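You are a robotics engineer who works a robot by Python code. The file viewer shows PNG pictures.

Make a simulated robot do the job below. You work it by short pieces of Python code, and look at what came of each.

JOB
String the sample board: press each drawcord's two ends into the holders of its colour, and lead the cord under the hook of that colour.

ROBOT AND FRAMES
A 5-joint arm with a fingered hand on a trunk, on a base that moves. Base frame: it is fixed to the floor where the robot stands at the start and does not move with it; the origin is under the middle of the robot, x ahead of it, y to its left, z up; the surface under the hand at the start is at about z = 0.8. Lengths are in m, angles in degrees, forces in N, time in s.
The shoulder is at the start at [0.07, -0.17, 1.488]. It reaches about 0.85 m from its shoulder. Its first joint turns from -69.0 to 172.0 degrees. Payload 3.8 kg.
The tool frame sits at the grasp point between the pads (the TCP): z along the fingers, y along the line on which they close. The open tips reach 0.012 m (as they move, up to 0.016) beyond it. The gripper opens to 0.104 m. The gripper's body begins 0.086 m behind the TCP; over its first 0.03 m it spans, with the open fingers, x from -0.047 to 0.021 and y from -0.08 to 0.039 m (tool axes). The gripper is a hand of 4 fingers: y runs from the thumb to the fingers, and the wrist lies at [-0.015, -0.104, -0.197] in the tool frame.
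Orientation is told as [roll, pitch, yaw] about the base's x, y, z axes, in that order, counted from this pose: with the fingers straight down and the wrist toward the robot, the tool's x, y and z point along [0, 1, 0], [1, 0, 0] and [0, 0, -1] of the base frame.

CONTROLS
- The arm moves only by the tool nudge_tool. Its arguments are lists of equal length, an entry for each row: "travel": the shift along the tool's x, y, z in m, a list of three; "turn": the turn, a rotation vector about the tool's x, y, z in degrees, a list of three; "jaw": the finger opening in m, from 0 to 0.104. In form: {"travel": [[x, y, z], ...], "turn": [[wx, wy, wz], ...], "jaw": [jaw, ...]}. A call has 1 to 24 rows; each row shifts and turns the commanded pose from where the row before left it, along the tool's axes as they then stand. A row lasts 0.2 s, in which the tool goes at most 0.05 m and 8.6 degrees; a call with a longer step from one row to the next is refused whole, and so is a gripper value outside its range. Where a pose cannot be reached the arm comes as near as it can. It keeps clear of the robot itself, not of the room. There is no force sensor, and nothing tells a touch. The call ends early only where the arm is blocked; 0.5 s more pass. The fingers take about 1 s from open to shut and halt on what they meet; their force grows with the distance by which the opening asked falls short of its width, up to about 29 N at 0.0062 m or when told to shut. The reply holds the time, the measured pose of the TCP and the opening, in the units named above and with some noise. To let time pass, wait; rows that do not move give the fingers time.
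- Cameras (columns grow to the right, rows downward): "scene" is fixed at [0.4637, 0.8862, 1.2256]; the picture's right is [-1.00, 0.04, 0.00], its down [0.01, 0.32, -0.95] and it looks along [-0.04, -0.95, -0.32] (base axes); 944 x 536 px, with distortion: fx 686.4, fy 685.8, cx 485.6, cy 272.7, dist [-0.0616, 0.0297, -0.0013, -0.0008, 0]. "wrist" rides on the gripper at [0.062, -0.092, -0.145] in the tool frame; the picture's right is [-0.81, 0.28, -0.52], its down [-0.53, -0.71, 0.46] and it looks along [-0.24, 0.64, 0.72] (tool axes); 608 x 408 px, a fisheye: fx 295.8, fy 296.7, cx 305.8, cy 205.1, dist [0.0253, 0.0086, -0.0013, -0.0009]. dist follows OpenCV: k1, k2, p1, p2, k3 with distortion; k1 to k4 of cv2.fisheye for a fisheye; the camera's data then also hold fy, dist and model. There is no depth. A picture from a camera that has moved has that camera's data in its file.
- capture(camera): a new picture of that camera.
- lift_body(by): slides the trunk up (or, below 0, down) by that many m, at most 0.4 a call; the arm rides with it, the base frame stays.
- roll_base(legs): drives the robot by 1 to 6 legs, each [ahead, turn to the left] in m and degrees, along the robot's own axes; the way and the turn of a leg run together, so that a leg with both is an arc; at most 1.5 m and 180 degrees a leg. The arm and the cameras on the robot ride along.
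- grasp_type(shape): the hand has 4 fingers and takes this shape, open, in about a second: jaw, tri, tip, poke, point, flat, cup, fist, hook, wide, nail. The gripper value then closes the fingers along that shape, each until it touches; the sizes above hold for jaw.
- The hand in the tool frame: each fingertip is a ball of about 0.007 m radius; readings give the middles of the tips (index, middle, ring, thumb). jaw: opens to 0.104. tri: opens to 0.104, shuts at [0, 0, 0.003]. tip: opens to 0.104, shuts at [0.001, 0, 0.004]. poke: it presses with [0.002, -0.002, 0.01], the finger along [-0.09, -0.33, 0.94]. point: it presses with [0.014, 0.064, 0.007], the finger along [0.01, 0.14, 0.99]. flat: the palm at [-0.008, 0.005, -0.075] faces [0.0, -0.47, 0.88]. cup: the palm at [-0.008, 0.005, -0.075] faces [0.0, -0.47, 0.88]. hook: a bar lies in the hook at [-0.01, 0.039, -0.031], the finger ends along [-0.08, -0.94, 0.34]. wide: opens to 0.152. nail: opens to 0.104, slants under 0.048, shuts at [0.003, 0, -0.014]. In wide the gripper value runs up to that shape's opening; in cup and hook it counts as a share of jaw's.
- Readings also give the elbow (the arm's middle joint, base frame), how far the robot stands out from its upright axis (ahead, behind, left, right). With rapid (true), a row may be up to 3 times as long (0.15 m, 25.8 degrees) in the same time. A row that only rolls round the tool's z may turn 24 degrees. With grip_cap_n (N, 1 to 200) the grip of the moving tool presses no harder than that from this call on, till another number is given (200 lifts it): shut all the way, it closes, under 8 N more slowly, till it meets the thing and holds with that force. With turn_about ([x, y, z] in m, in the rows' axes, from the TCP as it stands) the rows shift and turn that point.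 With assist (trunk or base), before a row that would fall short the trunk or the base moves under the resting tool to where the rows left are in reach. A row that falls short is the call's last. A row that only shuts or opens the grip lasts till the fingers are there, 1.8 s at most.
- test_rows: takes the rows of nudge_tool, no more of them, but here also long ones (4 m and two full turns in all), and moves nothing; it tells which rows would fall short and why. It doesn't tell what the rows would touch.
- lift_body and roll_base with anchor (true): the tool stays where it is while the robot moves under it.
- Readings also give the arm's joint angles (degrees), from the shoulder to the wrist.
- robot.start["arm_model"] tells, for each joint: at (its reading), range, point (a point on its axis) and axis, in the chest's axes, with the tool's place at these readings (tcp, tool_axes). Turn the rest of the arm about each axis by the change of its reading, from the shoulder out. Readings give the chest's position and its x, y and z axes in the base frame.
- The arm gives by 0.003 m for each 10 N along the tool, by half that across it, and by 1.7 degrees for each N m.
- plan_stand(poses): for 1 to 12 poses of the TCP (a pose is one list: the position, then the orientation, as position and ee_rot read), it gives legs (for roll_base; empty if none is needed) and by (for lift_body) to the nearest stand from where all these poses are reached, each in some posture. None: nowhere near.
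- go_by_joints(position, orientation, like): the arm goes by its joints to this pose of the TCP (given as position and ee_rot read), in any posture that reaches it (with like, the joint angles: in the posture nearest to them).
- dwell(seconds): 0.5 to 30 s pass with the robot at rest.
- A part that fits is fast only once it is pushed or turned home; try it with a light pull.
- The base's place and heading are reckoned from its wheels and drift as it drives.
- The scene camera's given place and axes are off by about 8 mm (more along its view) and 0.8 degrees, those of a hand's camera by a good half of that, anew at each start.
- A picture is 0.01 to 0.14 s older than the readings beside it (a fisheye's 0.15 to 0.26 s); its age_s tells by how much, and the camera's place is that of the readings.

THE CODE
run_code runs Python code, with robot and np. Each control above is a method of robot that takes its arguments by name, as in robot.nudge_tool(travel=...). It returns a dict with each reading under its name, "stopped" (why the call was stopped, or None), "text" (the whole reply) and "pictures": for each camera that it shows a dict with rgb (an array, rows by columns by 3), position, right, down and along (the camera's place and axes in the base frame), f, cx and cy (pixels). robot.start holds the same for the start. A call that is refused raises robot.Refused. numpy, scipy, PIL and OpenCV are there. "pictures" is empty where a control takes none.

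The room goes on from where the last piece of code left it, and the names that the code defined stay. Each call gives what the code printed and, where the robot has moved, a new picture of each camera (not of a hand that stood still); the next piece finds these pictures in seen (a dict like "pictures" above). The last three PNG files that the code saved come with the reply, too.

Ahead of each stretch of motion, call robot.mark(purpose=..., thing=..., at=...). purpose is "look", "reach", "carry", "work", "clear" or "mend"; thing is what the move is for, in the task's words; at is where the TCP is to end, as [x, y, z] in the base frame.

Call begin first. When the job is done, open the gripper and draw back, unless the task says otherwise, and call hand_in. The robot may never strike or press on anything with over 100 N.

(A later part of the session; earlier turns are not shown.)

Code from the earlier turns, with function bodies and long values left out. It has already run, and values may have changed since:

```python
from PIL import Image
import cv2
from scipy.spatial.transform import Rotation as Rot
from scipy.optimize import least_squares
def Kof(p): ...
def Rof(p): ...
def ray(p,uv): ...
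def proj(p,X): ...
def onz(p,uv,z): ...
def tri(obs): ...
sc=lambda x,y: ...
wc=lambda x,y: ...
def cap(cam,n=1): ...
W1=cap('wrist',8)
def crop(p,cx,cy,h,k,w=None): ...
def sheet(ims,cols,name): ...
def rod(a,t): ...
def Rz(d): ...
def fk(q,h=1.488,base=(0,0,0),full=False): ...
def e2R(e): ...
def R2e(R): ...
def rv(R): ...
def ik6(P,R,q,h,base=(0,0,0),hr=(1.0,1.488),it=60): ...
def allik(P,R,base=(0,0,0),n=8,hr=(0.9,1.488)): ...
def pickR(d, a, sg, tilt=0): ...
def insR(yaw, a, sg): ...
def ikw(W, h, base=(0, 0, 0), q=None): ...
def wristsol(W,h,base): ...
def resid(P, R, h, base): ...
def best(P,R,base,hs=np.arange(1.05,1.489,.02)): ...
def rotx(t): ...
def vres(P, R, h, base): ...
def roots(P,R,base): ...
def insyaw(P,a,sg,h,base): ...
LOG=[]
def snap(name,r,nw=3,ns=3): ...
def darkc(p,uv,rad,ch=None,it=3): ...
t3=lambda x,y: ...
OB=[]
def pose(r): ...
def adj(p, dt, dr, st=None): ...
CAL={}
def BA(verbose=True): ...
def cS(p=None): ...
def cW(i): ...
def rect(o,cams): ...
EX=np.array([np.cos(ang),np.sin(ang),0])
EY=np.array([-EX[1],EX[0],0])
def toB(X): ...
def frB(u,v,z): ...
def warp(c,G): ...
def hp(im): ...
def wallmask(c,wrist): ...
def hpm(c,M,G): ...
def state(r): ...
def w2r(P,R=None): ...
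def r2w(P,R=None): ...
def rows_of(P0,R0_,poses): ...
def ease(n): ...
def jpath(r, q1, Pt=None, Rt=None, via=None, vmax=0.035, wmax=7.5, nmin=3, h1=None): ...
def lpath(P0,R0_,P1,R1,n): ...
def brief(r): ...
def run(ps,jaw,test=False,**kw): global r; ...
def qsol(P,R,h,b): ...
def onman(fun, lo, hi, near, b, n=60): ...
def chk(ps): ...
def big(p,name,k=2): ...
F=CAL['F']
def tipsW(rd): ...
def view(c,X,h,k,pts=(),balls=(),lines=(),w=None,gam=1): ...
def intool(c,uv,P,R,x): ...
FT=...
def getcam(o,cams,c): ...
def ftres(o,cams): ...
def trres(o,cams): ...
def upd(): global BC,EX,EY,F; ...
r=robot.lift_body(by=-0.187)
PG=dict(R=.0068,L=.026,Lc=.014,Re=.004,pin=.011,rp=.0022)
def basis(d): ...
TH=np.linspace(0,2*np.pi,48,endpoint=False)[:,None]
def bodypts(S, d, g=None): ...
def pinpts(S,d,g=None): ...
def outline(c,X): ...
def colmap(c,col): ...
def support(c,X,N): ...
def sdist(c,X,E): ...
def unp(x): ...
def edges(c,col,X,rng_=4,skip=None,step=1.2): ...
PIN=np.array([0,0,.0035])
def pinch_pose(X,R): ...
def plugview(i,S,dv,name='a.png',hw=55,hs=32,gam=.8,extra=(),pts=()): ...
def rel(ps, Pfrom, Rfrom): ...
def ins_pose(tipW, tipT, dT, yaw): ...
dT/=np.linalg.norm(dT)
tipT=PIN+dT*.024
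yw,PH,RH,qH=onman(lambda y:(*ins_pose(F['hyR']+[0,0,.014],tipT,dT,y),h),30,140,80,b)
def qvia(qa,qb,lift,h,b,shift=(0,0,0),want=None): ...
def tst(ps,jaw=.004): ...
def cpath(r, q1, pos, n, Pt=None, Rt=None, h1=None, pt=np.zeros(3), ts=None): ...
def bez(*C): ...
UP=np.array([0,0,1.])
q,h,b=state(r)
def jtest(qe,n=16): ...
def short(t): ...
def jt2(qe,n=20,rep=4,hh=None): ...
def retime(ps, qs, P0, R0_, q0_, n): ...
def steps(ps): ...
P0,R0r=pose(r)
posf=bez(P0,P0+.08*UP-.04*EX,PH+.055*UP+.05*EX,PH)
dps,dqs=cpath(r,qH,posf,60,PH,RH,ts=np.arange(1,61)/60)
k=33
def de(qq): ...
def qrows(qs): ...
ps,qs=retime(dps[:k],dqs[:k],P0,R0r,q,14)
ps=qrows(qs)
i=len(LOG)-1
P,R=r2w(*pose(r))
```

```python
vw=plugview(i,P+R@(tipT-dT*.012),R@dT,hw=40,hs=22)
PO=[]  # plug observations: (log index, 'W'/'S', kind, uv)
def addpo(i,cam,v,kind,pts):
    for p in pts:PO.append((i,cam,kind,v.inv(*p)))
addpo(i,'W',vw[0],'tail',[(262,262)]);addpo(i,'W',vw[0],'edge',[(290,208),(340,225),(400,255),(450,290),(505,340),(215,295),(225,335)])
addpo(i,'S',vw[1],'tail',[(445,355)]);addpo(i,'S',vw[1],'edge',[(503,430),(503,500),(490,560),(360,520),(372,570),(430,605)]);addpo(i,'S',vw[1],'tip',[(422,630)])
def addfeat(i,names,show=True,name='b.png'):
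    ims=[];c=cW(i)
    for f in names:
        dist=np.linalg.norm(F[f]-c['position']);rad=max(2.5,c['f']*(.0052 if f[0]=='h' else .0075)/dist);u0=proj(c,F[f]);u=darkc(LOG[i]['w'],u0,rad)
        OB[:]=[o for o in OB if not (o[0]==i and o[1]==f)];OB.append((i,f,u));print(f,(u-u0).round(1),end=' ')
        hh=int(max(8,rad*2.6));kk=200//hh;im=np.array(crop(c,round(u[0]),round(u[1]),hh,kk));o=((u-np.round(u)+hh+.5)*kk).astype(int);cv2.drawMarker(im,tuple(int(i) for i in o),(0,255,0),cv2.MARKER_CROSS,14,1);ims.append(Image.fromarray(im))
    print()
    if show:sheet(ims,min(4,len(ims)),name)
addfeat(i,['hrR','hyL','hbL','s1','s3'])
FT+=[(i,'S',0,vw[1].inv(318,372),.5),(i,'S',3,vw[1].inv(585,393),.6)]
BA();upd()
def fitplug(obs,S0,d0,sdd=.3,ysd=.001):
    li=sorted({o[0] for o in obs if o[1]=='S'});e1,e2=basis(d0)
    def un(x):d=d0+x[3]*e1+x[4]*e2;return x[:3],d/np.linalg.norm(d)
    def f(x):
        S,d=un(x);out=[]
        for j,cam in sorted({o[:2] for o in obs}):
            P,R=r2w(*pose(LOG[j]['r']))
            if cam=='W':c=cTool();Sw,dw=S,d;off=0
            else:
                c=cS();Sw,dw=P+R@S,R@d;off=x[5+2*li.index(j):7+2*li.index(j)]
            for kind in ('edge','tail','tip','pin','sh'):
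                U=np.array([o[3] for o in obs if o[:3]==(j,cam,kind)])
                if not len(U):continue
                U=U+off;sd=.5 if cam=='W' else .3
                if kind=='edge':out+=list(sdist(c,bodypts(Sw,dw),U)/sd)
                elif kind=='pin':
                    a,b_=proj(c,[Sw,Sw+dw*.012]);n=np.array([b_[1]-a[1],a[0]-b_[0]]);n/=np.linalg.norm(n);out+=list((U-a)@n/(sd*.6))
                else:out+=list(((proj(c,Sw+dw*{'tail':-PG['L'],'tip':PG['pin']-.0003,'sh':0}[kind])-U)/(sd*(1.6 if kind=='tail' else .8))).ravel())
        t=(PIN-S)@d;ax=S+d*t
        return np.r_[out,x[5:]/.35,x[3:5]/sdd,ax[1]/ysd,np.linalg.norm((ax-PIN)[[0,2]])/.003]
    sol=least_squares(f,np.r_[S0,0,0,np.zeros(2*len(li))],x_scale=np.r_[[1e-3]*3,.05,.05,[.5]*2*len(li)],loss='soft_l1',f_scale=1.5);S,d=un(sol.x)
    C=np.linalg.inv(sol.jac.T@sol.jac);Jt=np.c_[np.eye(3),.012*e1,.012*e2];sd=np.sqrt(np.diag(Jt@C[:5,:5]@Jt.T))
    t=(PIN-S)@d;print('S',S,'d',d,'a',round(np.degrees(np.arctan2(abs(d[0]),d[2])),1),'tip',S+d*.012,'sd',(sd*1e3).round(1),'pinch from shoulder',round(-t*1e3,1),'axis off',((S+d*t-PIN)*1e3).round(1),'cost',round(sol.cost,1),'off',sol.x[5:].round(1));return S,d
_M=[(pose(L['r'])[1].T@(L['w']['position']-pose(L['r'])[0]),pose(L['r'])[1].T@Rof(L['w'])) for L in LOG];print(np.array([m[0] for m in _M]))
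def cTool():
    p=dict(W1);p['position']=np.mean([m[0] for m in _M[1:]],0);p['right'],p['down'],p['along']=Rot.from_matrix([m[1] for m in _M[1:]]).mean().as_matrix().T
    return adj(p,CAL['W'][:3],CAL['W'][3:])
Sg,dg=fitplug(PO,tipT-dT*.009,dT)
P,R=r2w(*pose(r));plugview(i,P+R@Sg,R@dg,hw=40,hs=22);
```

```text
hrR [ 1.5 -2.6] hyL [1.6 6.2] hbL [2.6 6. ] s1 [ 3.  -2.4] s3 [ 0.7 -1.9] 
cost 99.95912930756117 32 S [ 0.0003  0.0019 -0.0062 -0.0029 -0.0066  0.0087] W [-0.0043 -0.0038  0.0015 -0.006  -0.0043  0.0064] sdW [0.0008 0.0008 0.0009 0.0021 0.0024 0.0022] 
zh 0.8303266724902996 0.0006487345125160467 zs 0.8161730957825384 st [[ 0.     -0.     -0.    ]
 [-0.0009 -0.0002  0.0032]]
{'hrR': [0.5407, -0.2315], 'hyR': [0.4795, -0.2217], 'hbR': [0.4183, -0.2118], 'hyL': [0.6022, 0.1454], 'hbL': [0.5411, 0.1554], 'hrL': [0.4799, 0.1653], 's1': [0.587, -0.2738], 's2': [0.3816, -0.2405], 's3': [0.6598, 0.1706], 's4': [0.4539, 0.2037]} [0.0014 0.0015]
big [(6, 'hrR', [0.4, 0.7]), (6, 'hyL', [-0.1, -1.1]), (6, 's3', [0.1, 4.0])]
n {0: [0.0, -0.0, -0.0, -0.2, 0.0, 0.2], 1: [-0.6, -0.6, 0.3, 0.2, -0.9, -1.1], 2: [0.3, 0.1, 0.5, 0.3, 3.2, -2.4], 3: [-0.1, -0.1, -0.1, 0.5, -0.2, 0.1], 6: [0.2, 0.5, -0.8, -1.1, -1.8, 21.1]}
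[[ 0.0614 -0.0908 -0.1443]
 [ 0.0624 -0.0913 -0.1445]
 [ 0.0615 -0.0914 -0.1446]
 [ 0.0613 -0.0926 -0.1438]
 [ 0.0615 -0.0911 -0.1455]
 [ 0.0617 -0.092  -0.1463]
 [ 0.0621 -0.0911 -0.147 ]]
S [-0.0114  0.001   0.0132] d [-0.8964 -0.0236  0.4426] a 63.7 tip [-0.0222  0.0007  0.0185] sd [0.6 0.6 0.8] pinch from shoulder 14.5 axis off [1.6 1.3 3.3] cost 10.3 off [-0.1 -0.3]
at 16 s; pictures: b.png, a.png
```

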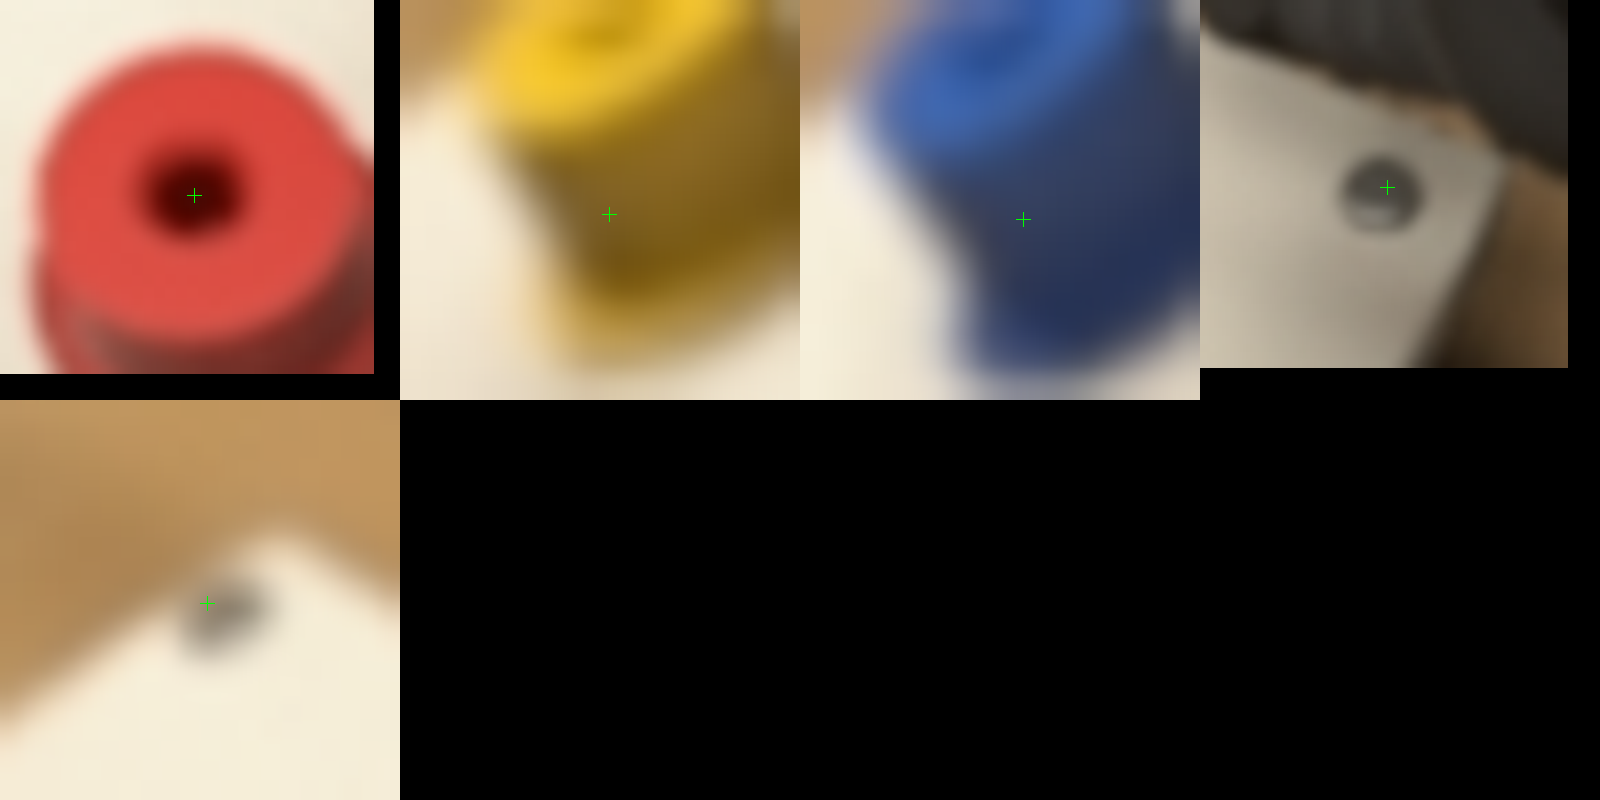

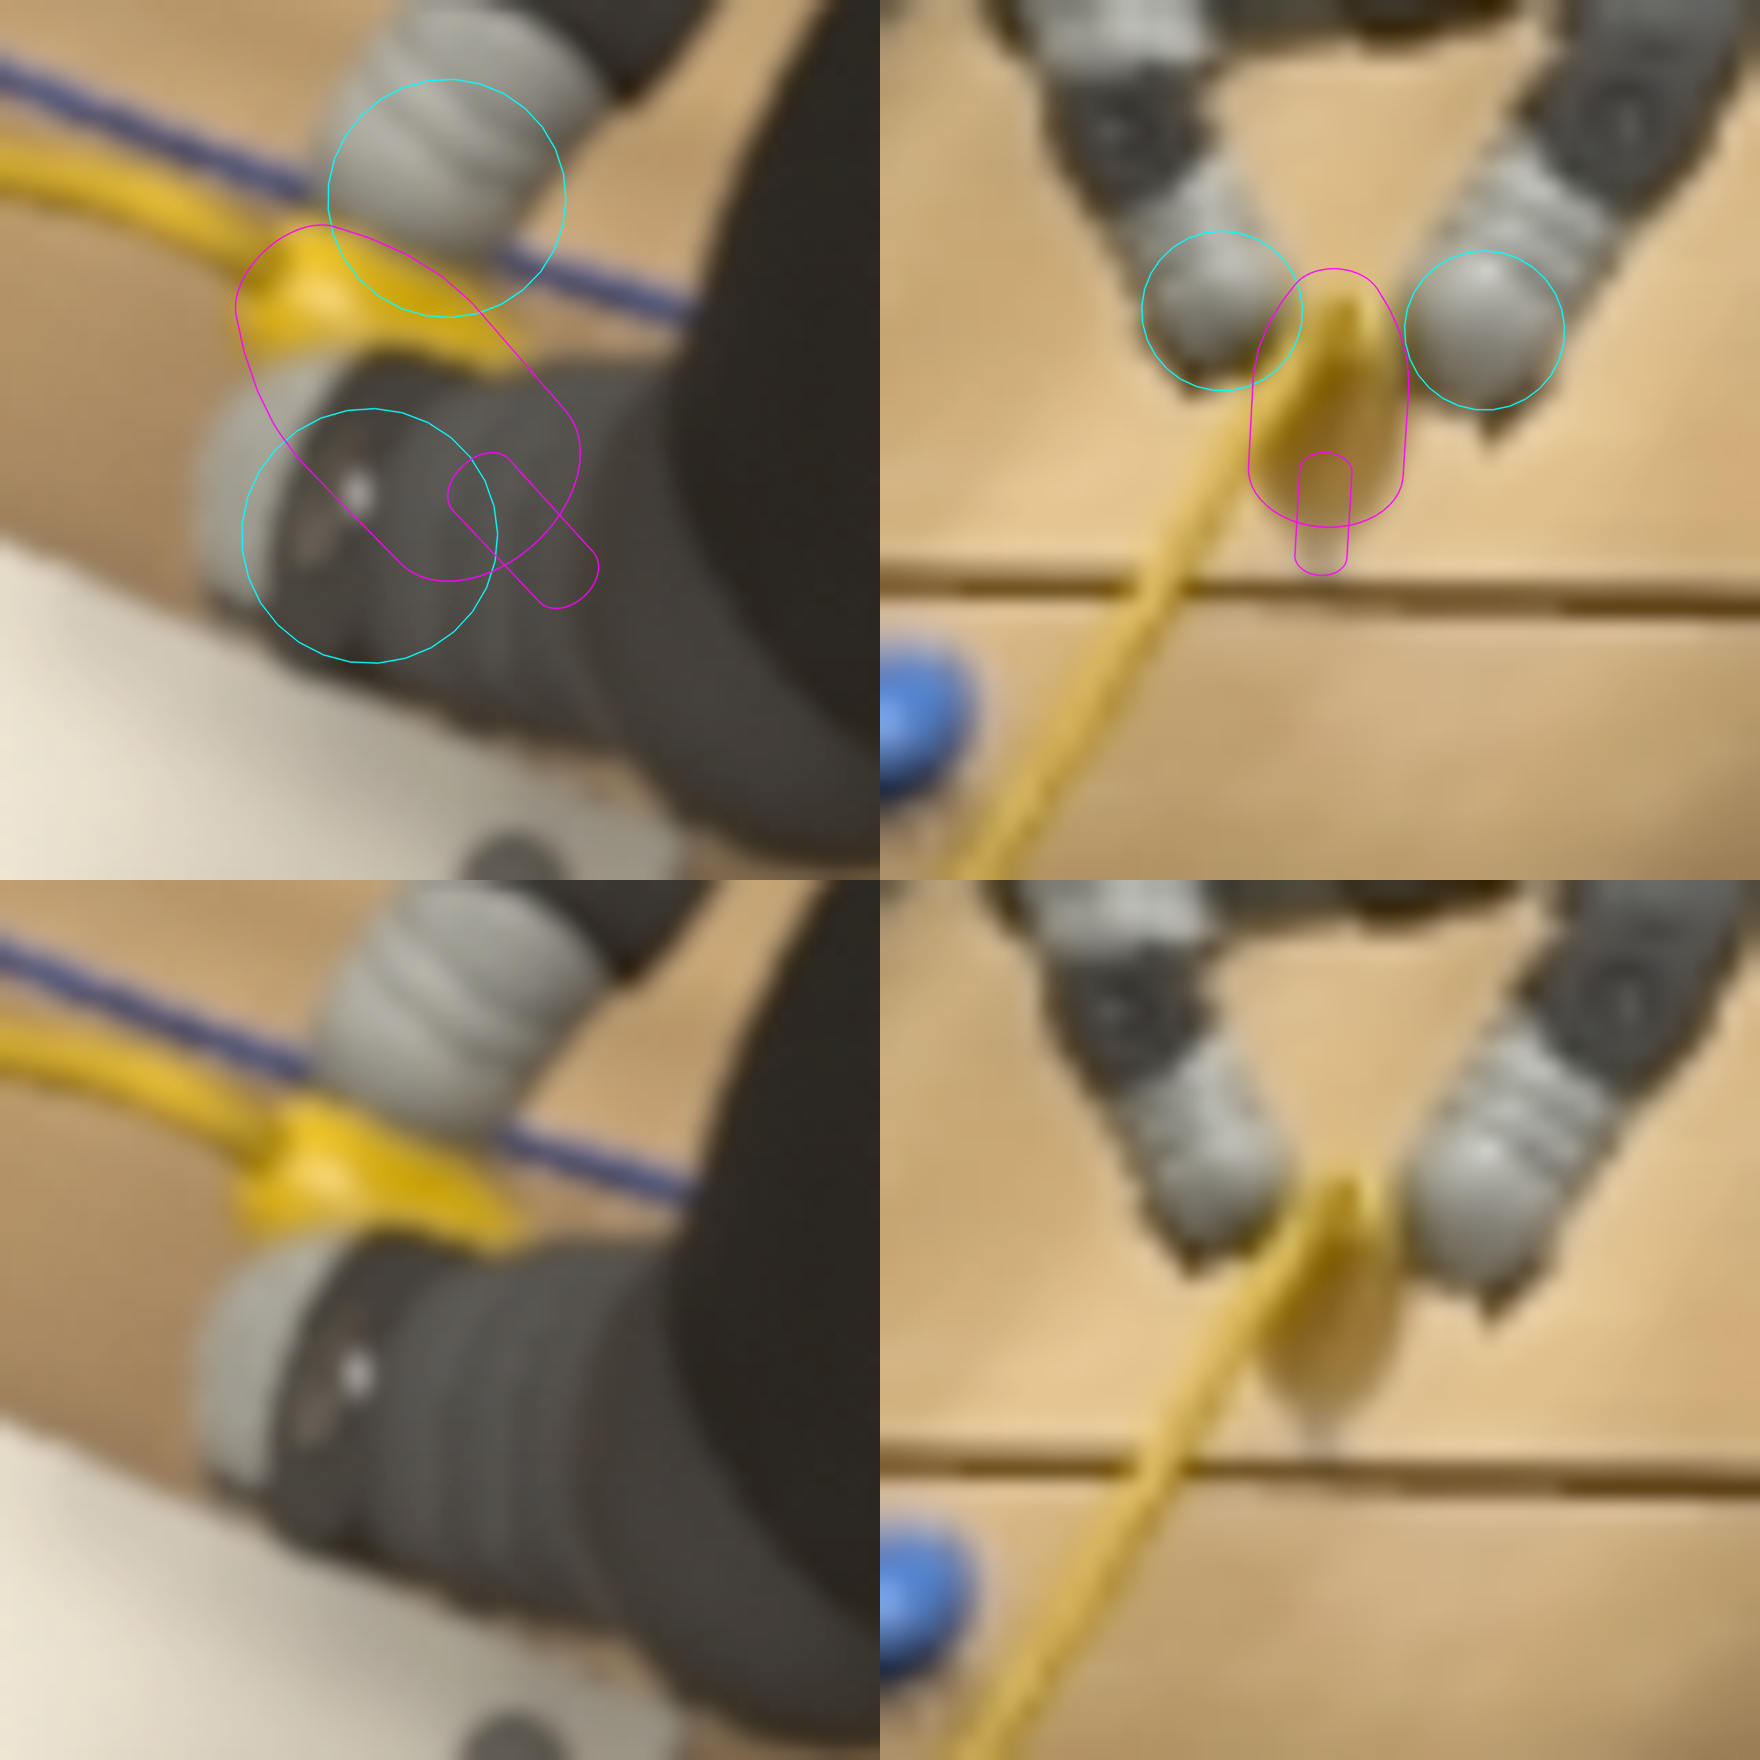

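```python
def fixob(i,f,dxy,hh,kk):
    for n,o in enumerate(OB):
        if o[0]==i and o[1]==f:OB[n]=(i,f,np.round(o[2])+(np.array(dxy)+.5)/kk-hh-.5)
fixob(6,'hyL',(197,35),8,25);fixob(6,'hbL',(190,52),8,25);fixob(6,'s3',(226,218),8,25);fixob(6,'s1',(182,196),23,8)
for L in LOG:
    qq,hh,bb=state(L['r']);P,R=fk(qq,hh,bb);P2,R2=pose(L['r']);w=L['w']
    print(L['name'].ljust(14),'cam in fk',R.T@(w['position']-P),np.degrees(rv(R.T@Rof(w)@_M[1][1].T)).round(2),'| cam in reading',R2.T@(w['position']-P2),np.degrees(rv(R2.T@Rof(w)@_M[1][1].T)).round(2))
BA();upd()
```

```text
start          cam in fk [ 0.0614 -0.0916 -0.1434] [0.09 0.06 0.01] | cam in reading [ 0.0614 -0.0908 -0.1443] [ 0.09 -0.06  0.01]
turn           cam in fk [ 0.0613 -0.0921 -0.1453] [-0.    0.12  0.02] | cam in reading [ 0.0624 -0.0913 -0.1445] [0. 0. 0.]
above yR high  cam in fk [ 0.0621 -0.0907 -0.145 ] [-0.02 -0.04  0.14] | cam in reading [ 0.0615 -0.0914 -0.1446] [-0.08 -0.08  0.19]
above yR       cam in fk [ 0.0609 -0.092  -0.1445] [-0.    0.05  0.05] | cam in reading [ 0.0613 -0.0926 -0.1438] [ 0.02 -0.02  0.07]
astride yR     cam in fk [ 0.0609 -0.0911 -0.1454] [ 0.01 -0.06  0.01] | cam in reading [ 0.0615 -0.0911 -0.1455] [ 0.16 -0.03 -0.  ]
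pinched yR     cam in fk [ 0.0609 -0.0913 -0.1454] [-0.07 -0.08  0.07] | cam in reading [ 0.0617 -0.092  -0.1463] [-0.05 -0.01  0.13]
carry yR mid   cam in fk [ 0.0617 -0.0921 -0.1468] [ 0.03 -0.14  0.15] | cam in reading [ 0.0621 -0.0911 -0.147 ] [ 0.   -0.11  0.11]
cost 27.6317762943332 32 S [ 0.0028  0.0005 -0.0008 -0.0034 -0.008   0.0085] W [-0.0046 -0.0024  0.0029 -0.0053 -0.0025  0.0039] sdW [0.0007 0.0007 0.0008 0.002  0.0023 0.0021] 
zh 0.830093431657561 0.0006291226733686841 zs 0.8156252765421368 st [[ 0.     -0.     -0.    ]
 [-0.0025 -0.0009  0.0039]]
{'hrR': [0.5394, -0.2343], 'hyR': [0.4784, -0.2245], 'hbR': [0.4174, -0.2147], 'hyL': [0.6004, 0.1415], 'hbL': [0.5394, 0.1514], 'hrL': [0.4784, 0.1612], 's1': [0.5857, -0.2759], 's2': [0.381, -0.2431], 's3': [0.6579, 0.1661], 's4': [0.4523, 0.199]} [0.0014 0.0015]
big []
n {0: [0.1, -0.1, -0.1, -0.1, -0.0, 0.8], 1: [-0.2, -0.2, 0.1, -0.0, -1.3, 0.2], 2: [0.3, 0.0, 0.5, 0.5, 2.4, -1.8], 3: [0.0, -0.1, -0.2, 0.5, 0.1, 0.1], 6: [-0.2, 0.4, -0.2, -1.2, -1.0, 0.7]}
at 16 s; pictures: none, as the robot has not moved
```

```python
for L in LOG[2:]:
    pc=L['r']['pictures'].get('wrist')
    if pc is not None:
        P2,R2=pose(L['r']);print(L['name'],R2.T@(pc['position']-P2),pc['position']-L['w']['position'])
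print([ (k_,type(v).__name__) for k_,v in r.items()])
o=robot.test_rows(travel=[[0,0,0]],turn=[[0,0,0]],jaw=[.004]);print(o['text'],o.keys())
P,R=pose(r);print(np.array(r['fingertips'])@R.T+P)
```

```text
[('stopped', 'NoneType'), ('text', 'str'), ('clock', 'float'), ('position', 'list'), ('ee_rot', 'list'), ('gripper_width', 'float'), ('shape', 'str'), ('fingertips', 'list'), ('joint angles', 'list'), ('elbow', 'list'), ("joints allow a turn about the tool's z of", 'list'), ('trunk travel left (down, up)', 'list'), ('robot x, y, heading', 'list'), ('stands out', 'list'), ('chest position', 'list'), ('chest axes', 'list'), ('pictures', 'dict')]
every row is in reach
fingertips at the last pose, as now bent (base frame): [[0.587, -0.269, 0.893], [0.567, -0.309, 0.93], [0.565, -0.326, 0.927], [0.565, -0.271, 0.89]] dict_keys(['stopped', 'text', 'every row is in reach', 'fingertips at the last pose, as now bent (base frame)', 'pictures'])
[[ 0.5877 -0.2694  0.8905]
 [ 0.567  -0.3086  0.9273]
 [ 0.5644 -0.3271  0.9246]
 [ 0.565  -0.2713  0.8877]]
at 16 s; pictures: scene, wrist
```

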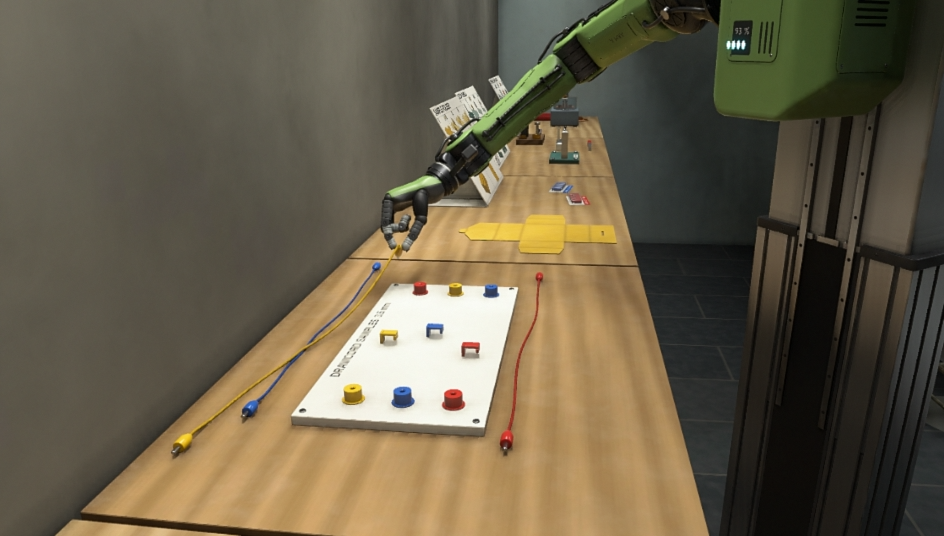

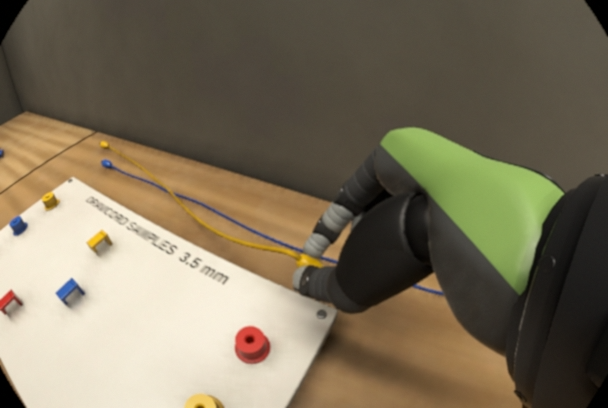

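```python
MT=np.array([.0617,-.0916,-.1450]);MR=Rot.from_matrix([m[1] for m in _M]).mean().as_matrix()
def campose(w): R=Rof(w)@MR.T;R=Rot.from_matrix(R).as_matrix();return w['position']-R@MT,R
for L in LOG:L['r']['_pose']=campose(L['w'])
def pose(r):
    if '_pose' not in r:r['_pose']=campose(robot.capture(camera='wrist')['pictures']['wrist'])
    return r['_pose']
def cTool():
    p=dict(W1);p['position']=MT;p['right'],p['down'],p['along']=MR.T
    return adj(p,CAL['W'][:3],CAL['W'][3:])
print([np.round(pose(L['r'])[0]-L['r']['position'],4).tolist() for L in LOG])
BA();upd()
cams={'S':cS(),**{j:cW(j) for j in range(len(LOG))}};print(np.round(np.array(ftres(CAL,cams)).reshape(-1,2)*np.array([f[4] for f in FT])[:,None],1).tolist())
Sg,dg=fitplug(PO,Sg,dg)
P,R=r2w(*pose(r));plugview(6,P+R@Sg,R@dg,hw=40,hs=22);
```

```text
[[0.0007, -0.0003, -0.0008], [0.0, 0.001, -0.0005], [0.0003, -0.0005, 0.0001], [-0.0009, -0.0008, -0.001], [0.0002, 0.0, 0.0003], [-0.0002, 0.0006, 0.0013], [0.0003, -0.0011, 0.0019]]
cost 28.753438225433538 32 S [ 0.0031 -0.0007  0.0039 -0.0036 -0.0083  0.0087] W [-0.0042 -0.0027  0.0034 -0.0053 -0.0026  0.0034] sdW [0.0007 0.0007 0.0008 0.002  0.0023 0.0021] 
zh 0.8309849729789542 0.0006718450367889443 zs 0.816530286579642 st [[ 0.      0.     -0.    ]
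 [-0.0032 -0.0012  0.0035]]
{'hrR': [0.539, -0.2352], 'hyR': [0.4782, -0.2255], 'hbR': [0.4174, -0.2157], 'hyL': [0.5998, 0.1391], 'hbL': [0.5389, 0.149], 'hrL': [0.4781, 0.1588], 's1': [0.5852, -0.2766], 's2': [0.3811, -0.244], 's3': [0.6571, 0.1637], 's4': [0.4522, 0.1964]} [0.0014 0.0015]
big []
n {0: [0.1, -0.1, -0.1, -0.2, -0.1, 0.9], 1: [-0.3, -0.2, 0.1, -0.0, -1.0, 0.1], 2: [0.2, 0.1, 0.4, 0.4, 2.2, -1.8], 3: [0.1, -0.0, -0.2, 0.3, 0.3, -0.1], 6: [-0.2, 0.3, -0.2, -0.8, -1.3, 0.9]}
[[-1.9, -0.3], [-0.0, 2.0], [-0.6, -3.9], [-1.2, 3.8], [0.2, 0.2], [0.2, 0.3], [0.4, 0.2], [-0.0, -0.2], [0.1, -0.7], [-0.0, -0.7]]
S [-0.0124  0.0008  0.0138] d [-0.896  -0.0231  0.4434] a 63.7 tip [-0.0231  0.0006  0.0192] sd [0.7 0.6 0.8] pinch from shoulder 15.7 axis off [1.6 1.2 3.4] cost 10.4 off [-0.  -0.2]
at 16 s; pictures: a.png
```

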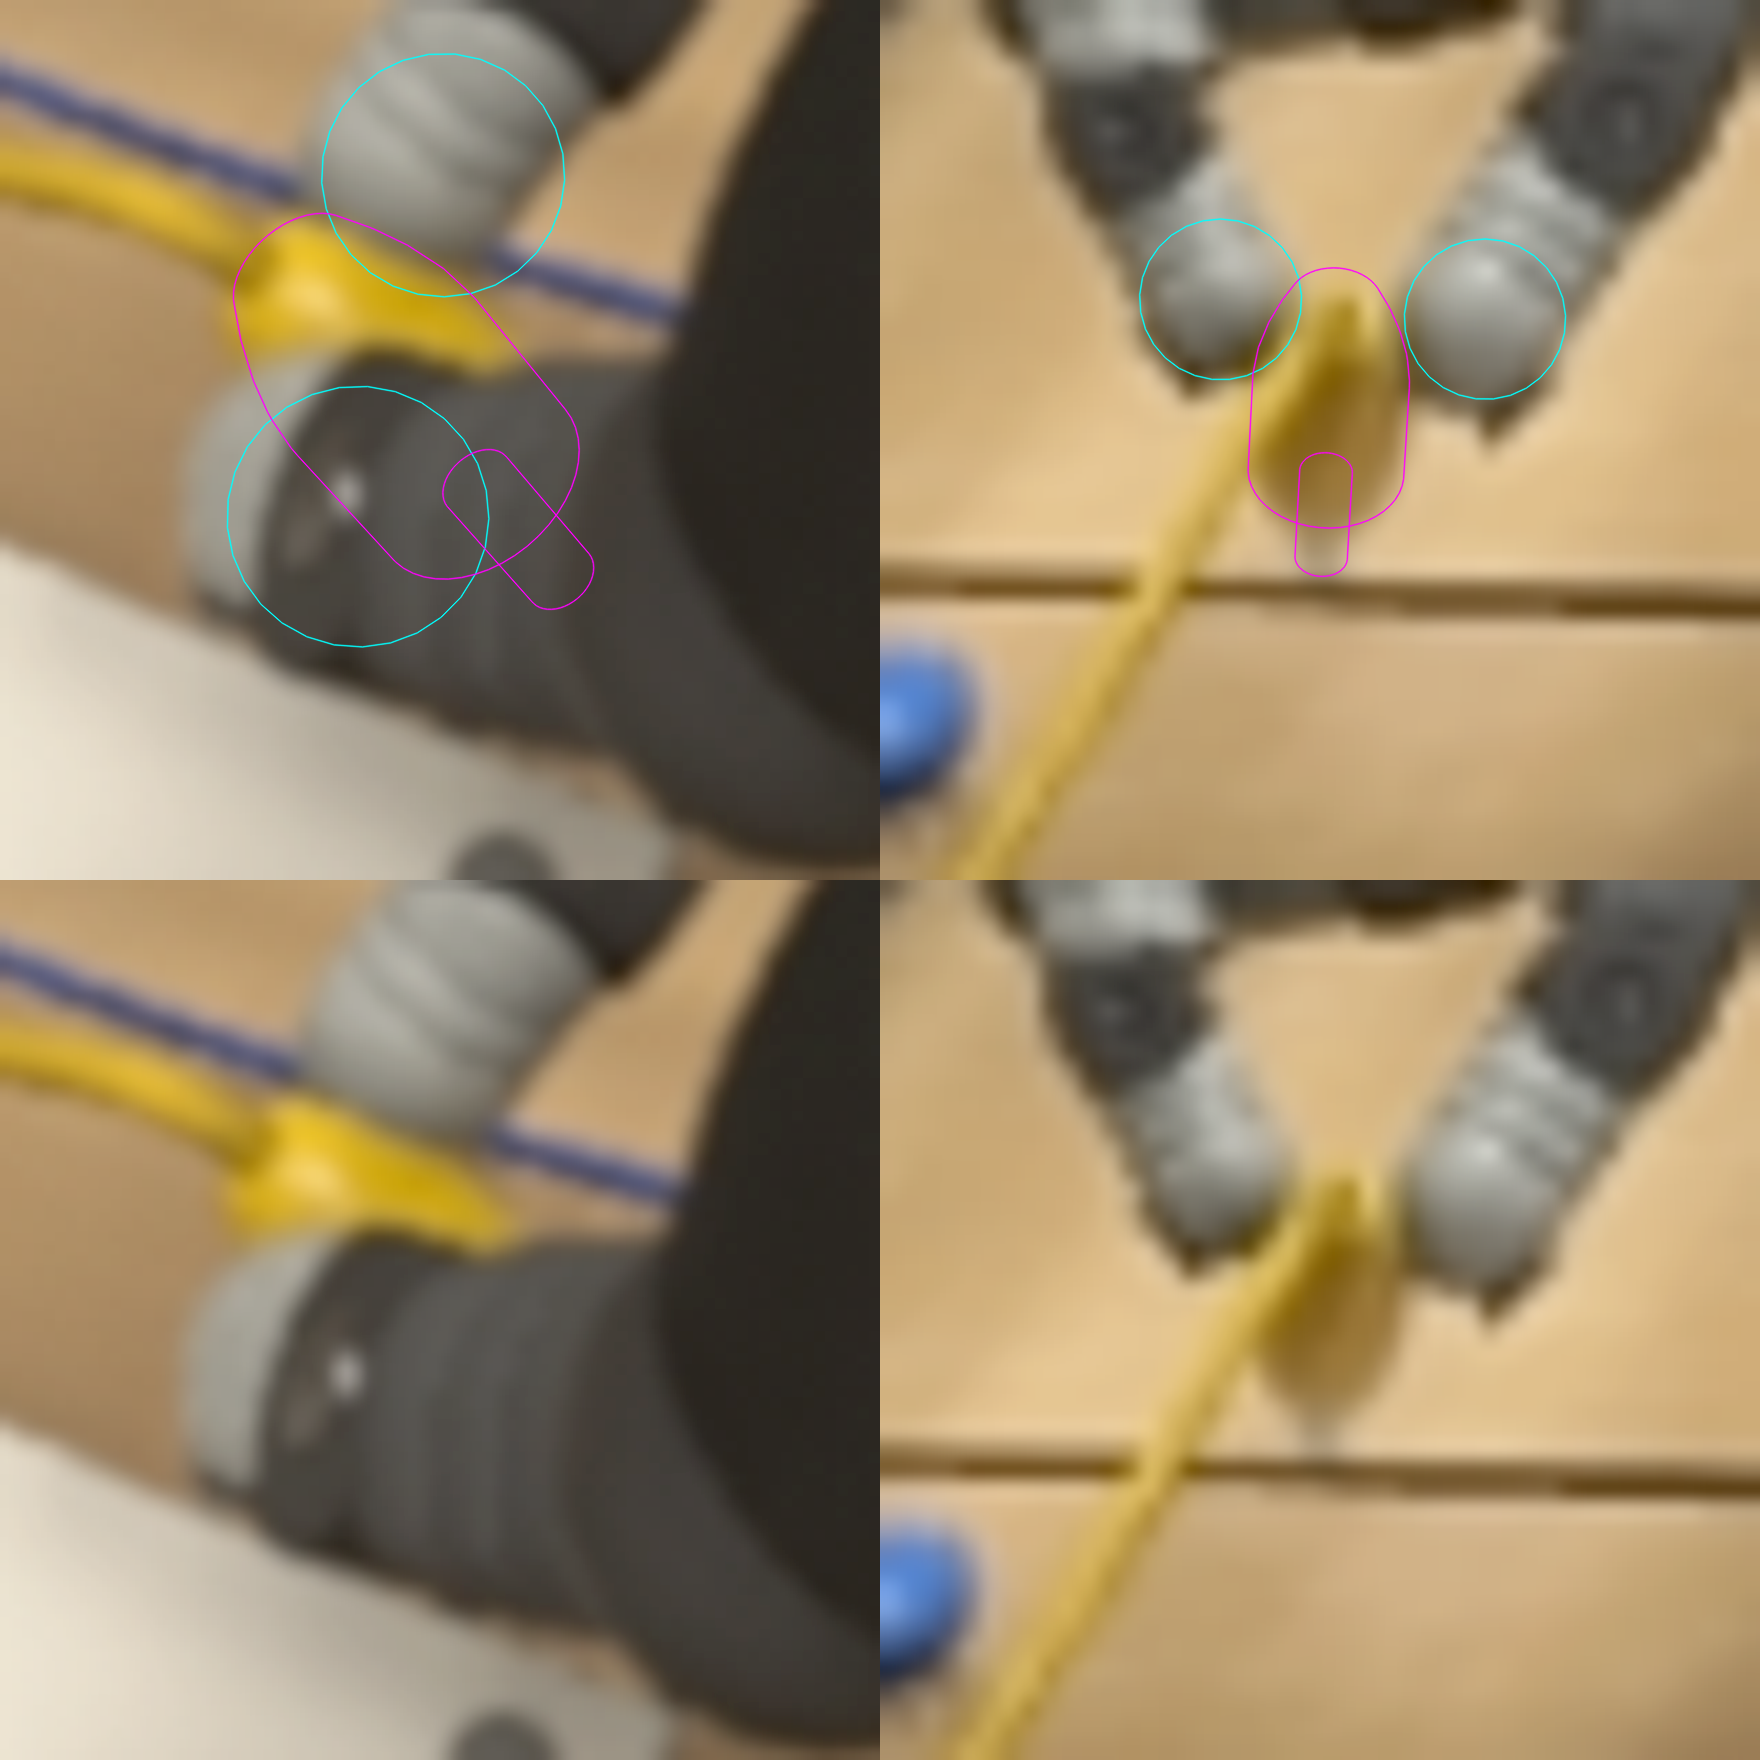

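```python
def poseW(i):
    c=cW(i);t=cTool();R=Rof(c)@Rof(t).T;return c['position']-R@t['position'],R
def tipsI(i): P,R=poseW(i);return np.array(LOG[i]['r']['fingertips'])@R.T+P
def plugview(i,S,dv,name='a.png',hw=40,hs=22,gam=.8,extra=(),pts=(),tool=False):
    L=LOG[i];T=tipsI(i);o=[]
    if tool:P,R=poseW(i);S,dv=P+R@S,R@dv
    for c,h_ in ((cW(i),hw),(cS(L['s']),hs)):
        o.append(view(c,S-dv*.000,h_,450//h_,lines=[outline(c,bodypts(S,dv)),outline(c,pinpts(S,dv))]+list(extra),balls=[(t,.007) for t in T[[0,3]]],gam=gam,pts=pts))
    raw=[view(c,S-dv*.000,h_,450//h_,gam=gam) for c,h_ in ((cW(i),hw),(cS(L['s']),hs))]
    sheet(o+raw,2,name);return o
def ring(X,rad): return X+rad*np.c_[np.cos(TH),np.sin(TH),0*TH][np.r_[:48,0]]
def holder(k): X=F['h'+k];return [ring(X,.011),ring(X,.003)]
def go(q1,Pt,Rt,posf,n,jaw,dense=40,check=True,tries=(0,1,-1,2,-2,3,4),**kw):
    q,h,b=state(r);P0,R0r=pose(r)
    dps,dqs=cpath(r,q1,posf,dense,Pt,Rt,ts=np.arange(1,dense+1)/dense)
    for dn in tries:
        m=n+dn;ps,qs=retime(dps,dqs,P0,R0r,q,m);st=steps(ps)
        if st[0]>.048 or st[1]>8.4:continue
        t=tst(ps[:24])
        if t.startswith('every'):break
        print(m,short(t)[:60])
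    else:raise RuntimeError('no path %s'%(st,))
    if check:chk(ps)
    j=jaw(m) if callable(jaw) else jaw
    return run(ps,j,**kw)
q,h,b=state(r);tipT=Sg+dg*.012
yw,PH,RH,qH=onman(lambda y:(*ins_pose(F['hyR']+[0,0,.011],tipT,dg,y),h),30,140,80,b);print(yw,qH)
P0=pose(r)[0]
go(qH,PH,RH,bez(P0,P0-.04*EX+.012*UP+.015*EY,PH+.02*UP+.015*EX,PH),10,.004)
d=snap('hover hyR',r,4,10);i=len(LOG)-1;print(r['fingertips'])
vw=plugview(i,Sg,dg,tool=True,extra=holder('yR'),hs=25)
```

```text
89.9827205141122 [-37.922   58.9399  78.6271  40.3729 118.2765]
max u [ 0.13   0.145  0.132  0.064  0.14   0.142  0.109 -0.007 -0.     0.14 ] 
min z [0.92  0.891 0.871 0.869 0.871 0.867 0.869 0.989 0.943 0.85 ]
t 18.1 stopped None P [ 0.4792 -0.2314  0.8716] B [-0.0007 -0.1953  0.8716] e [63.9, -1.3, 0.5] w 0.0112 q [-37.9  58.8  79.2  40.  118.3] h 1.3008
["joints allow a turn about the tool's z of: [0.0, 0.0]"]
  err mm [-0.2  1.5  0.4] deg [0.21 0.04 0.04]
[[0.0005, 0.0114, 0.0034], [-0.0089, -0.0041, -0.0513], [-0.0254, -0.0075, -0.0599], [-0.0002, -0.0115, 0.002]]
at 19 s; pictures: scene, wrist, a.png
```

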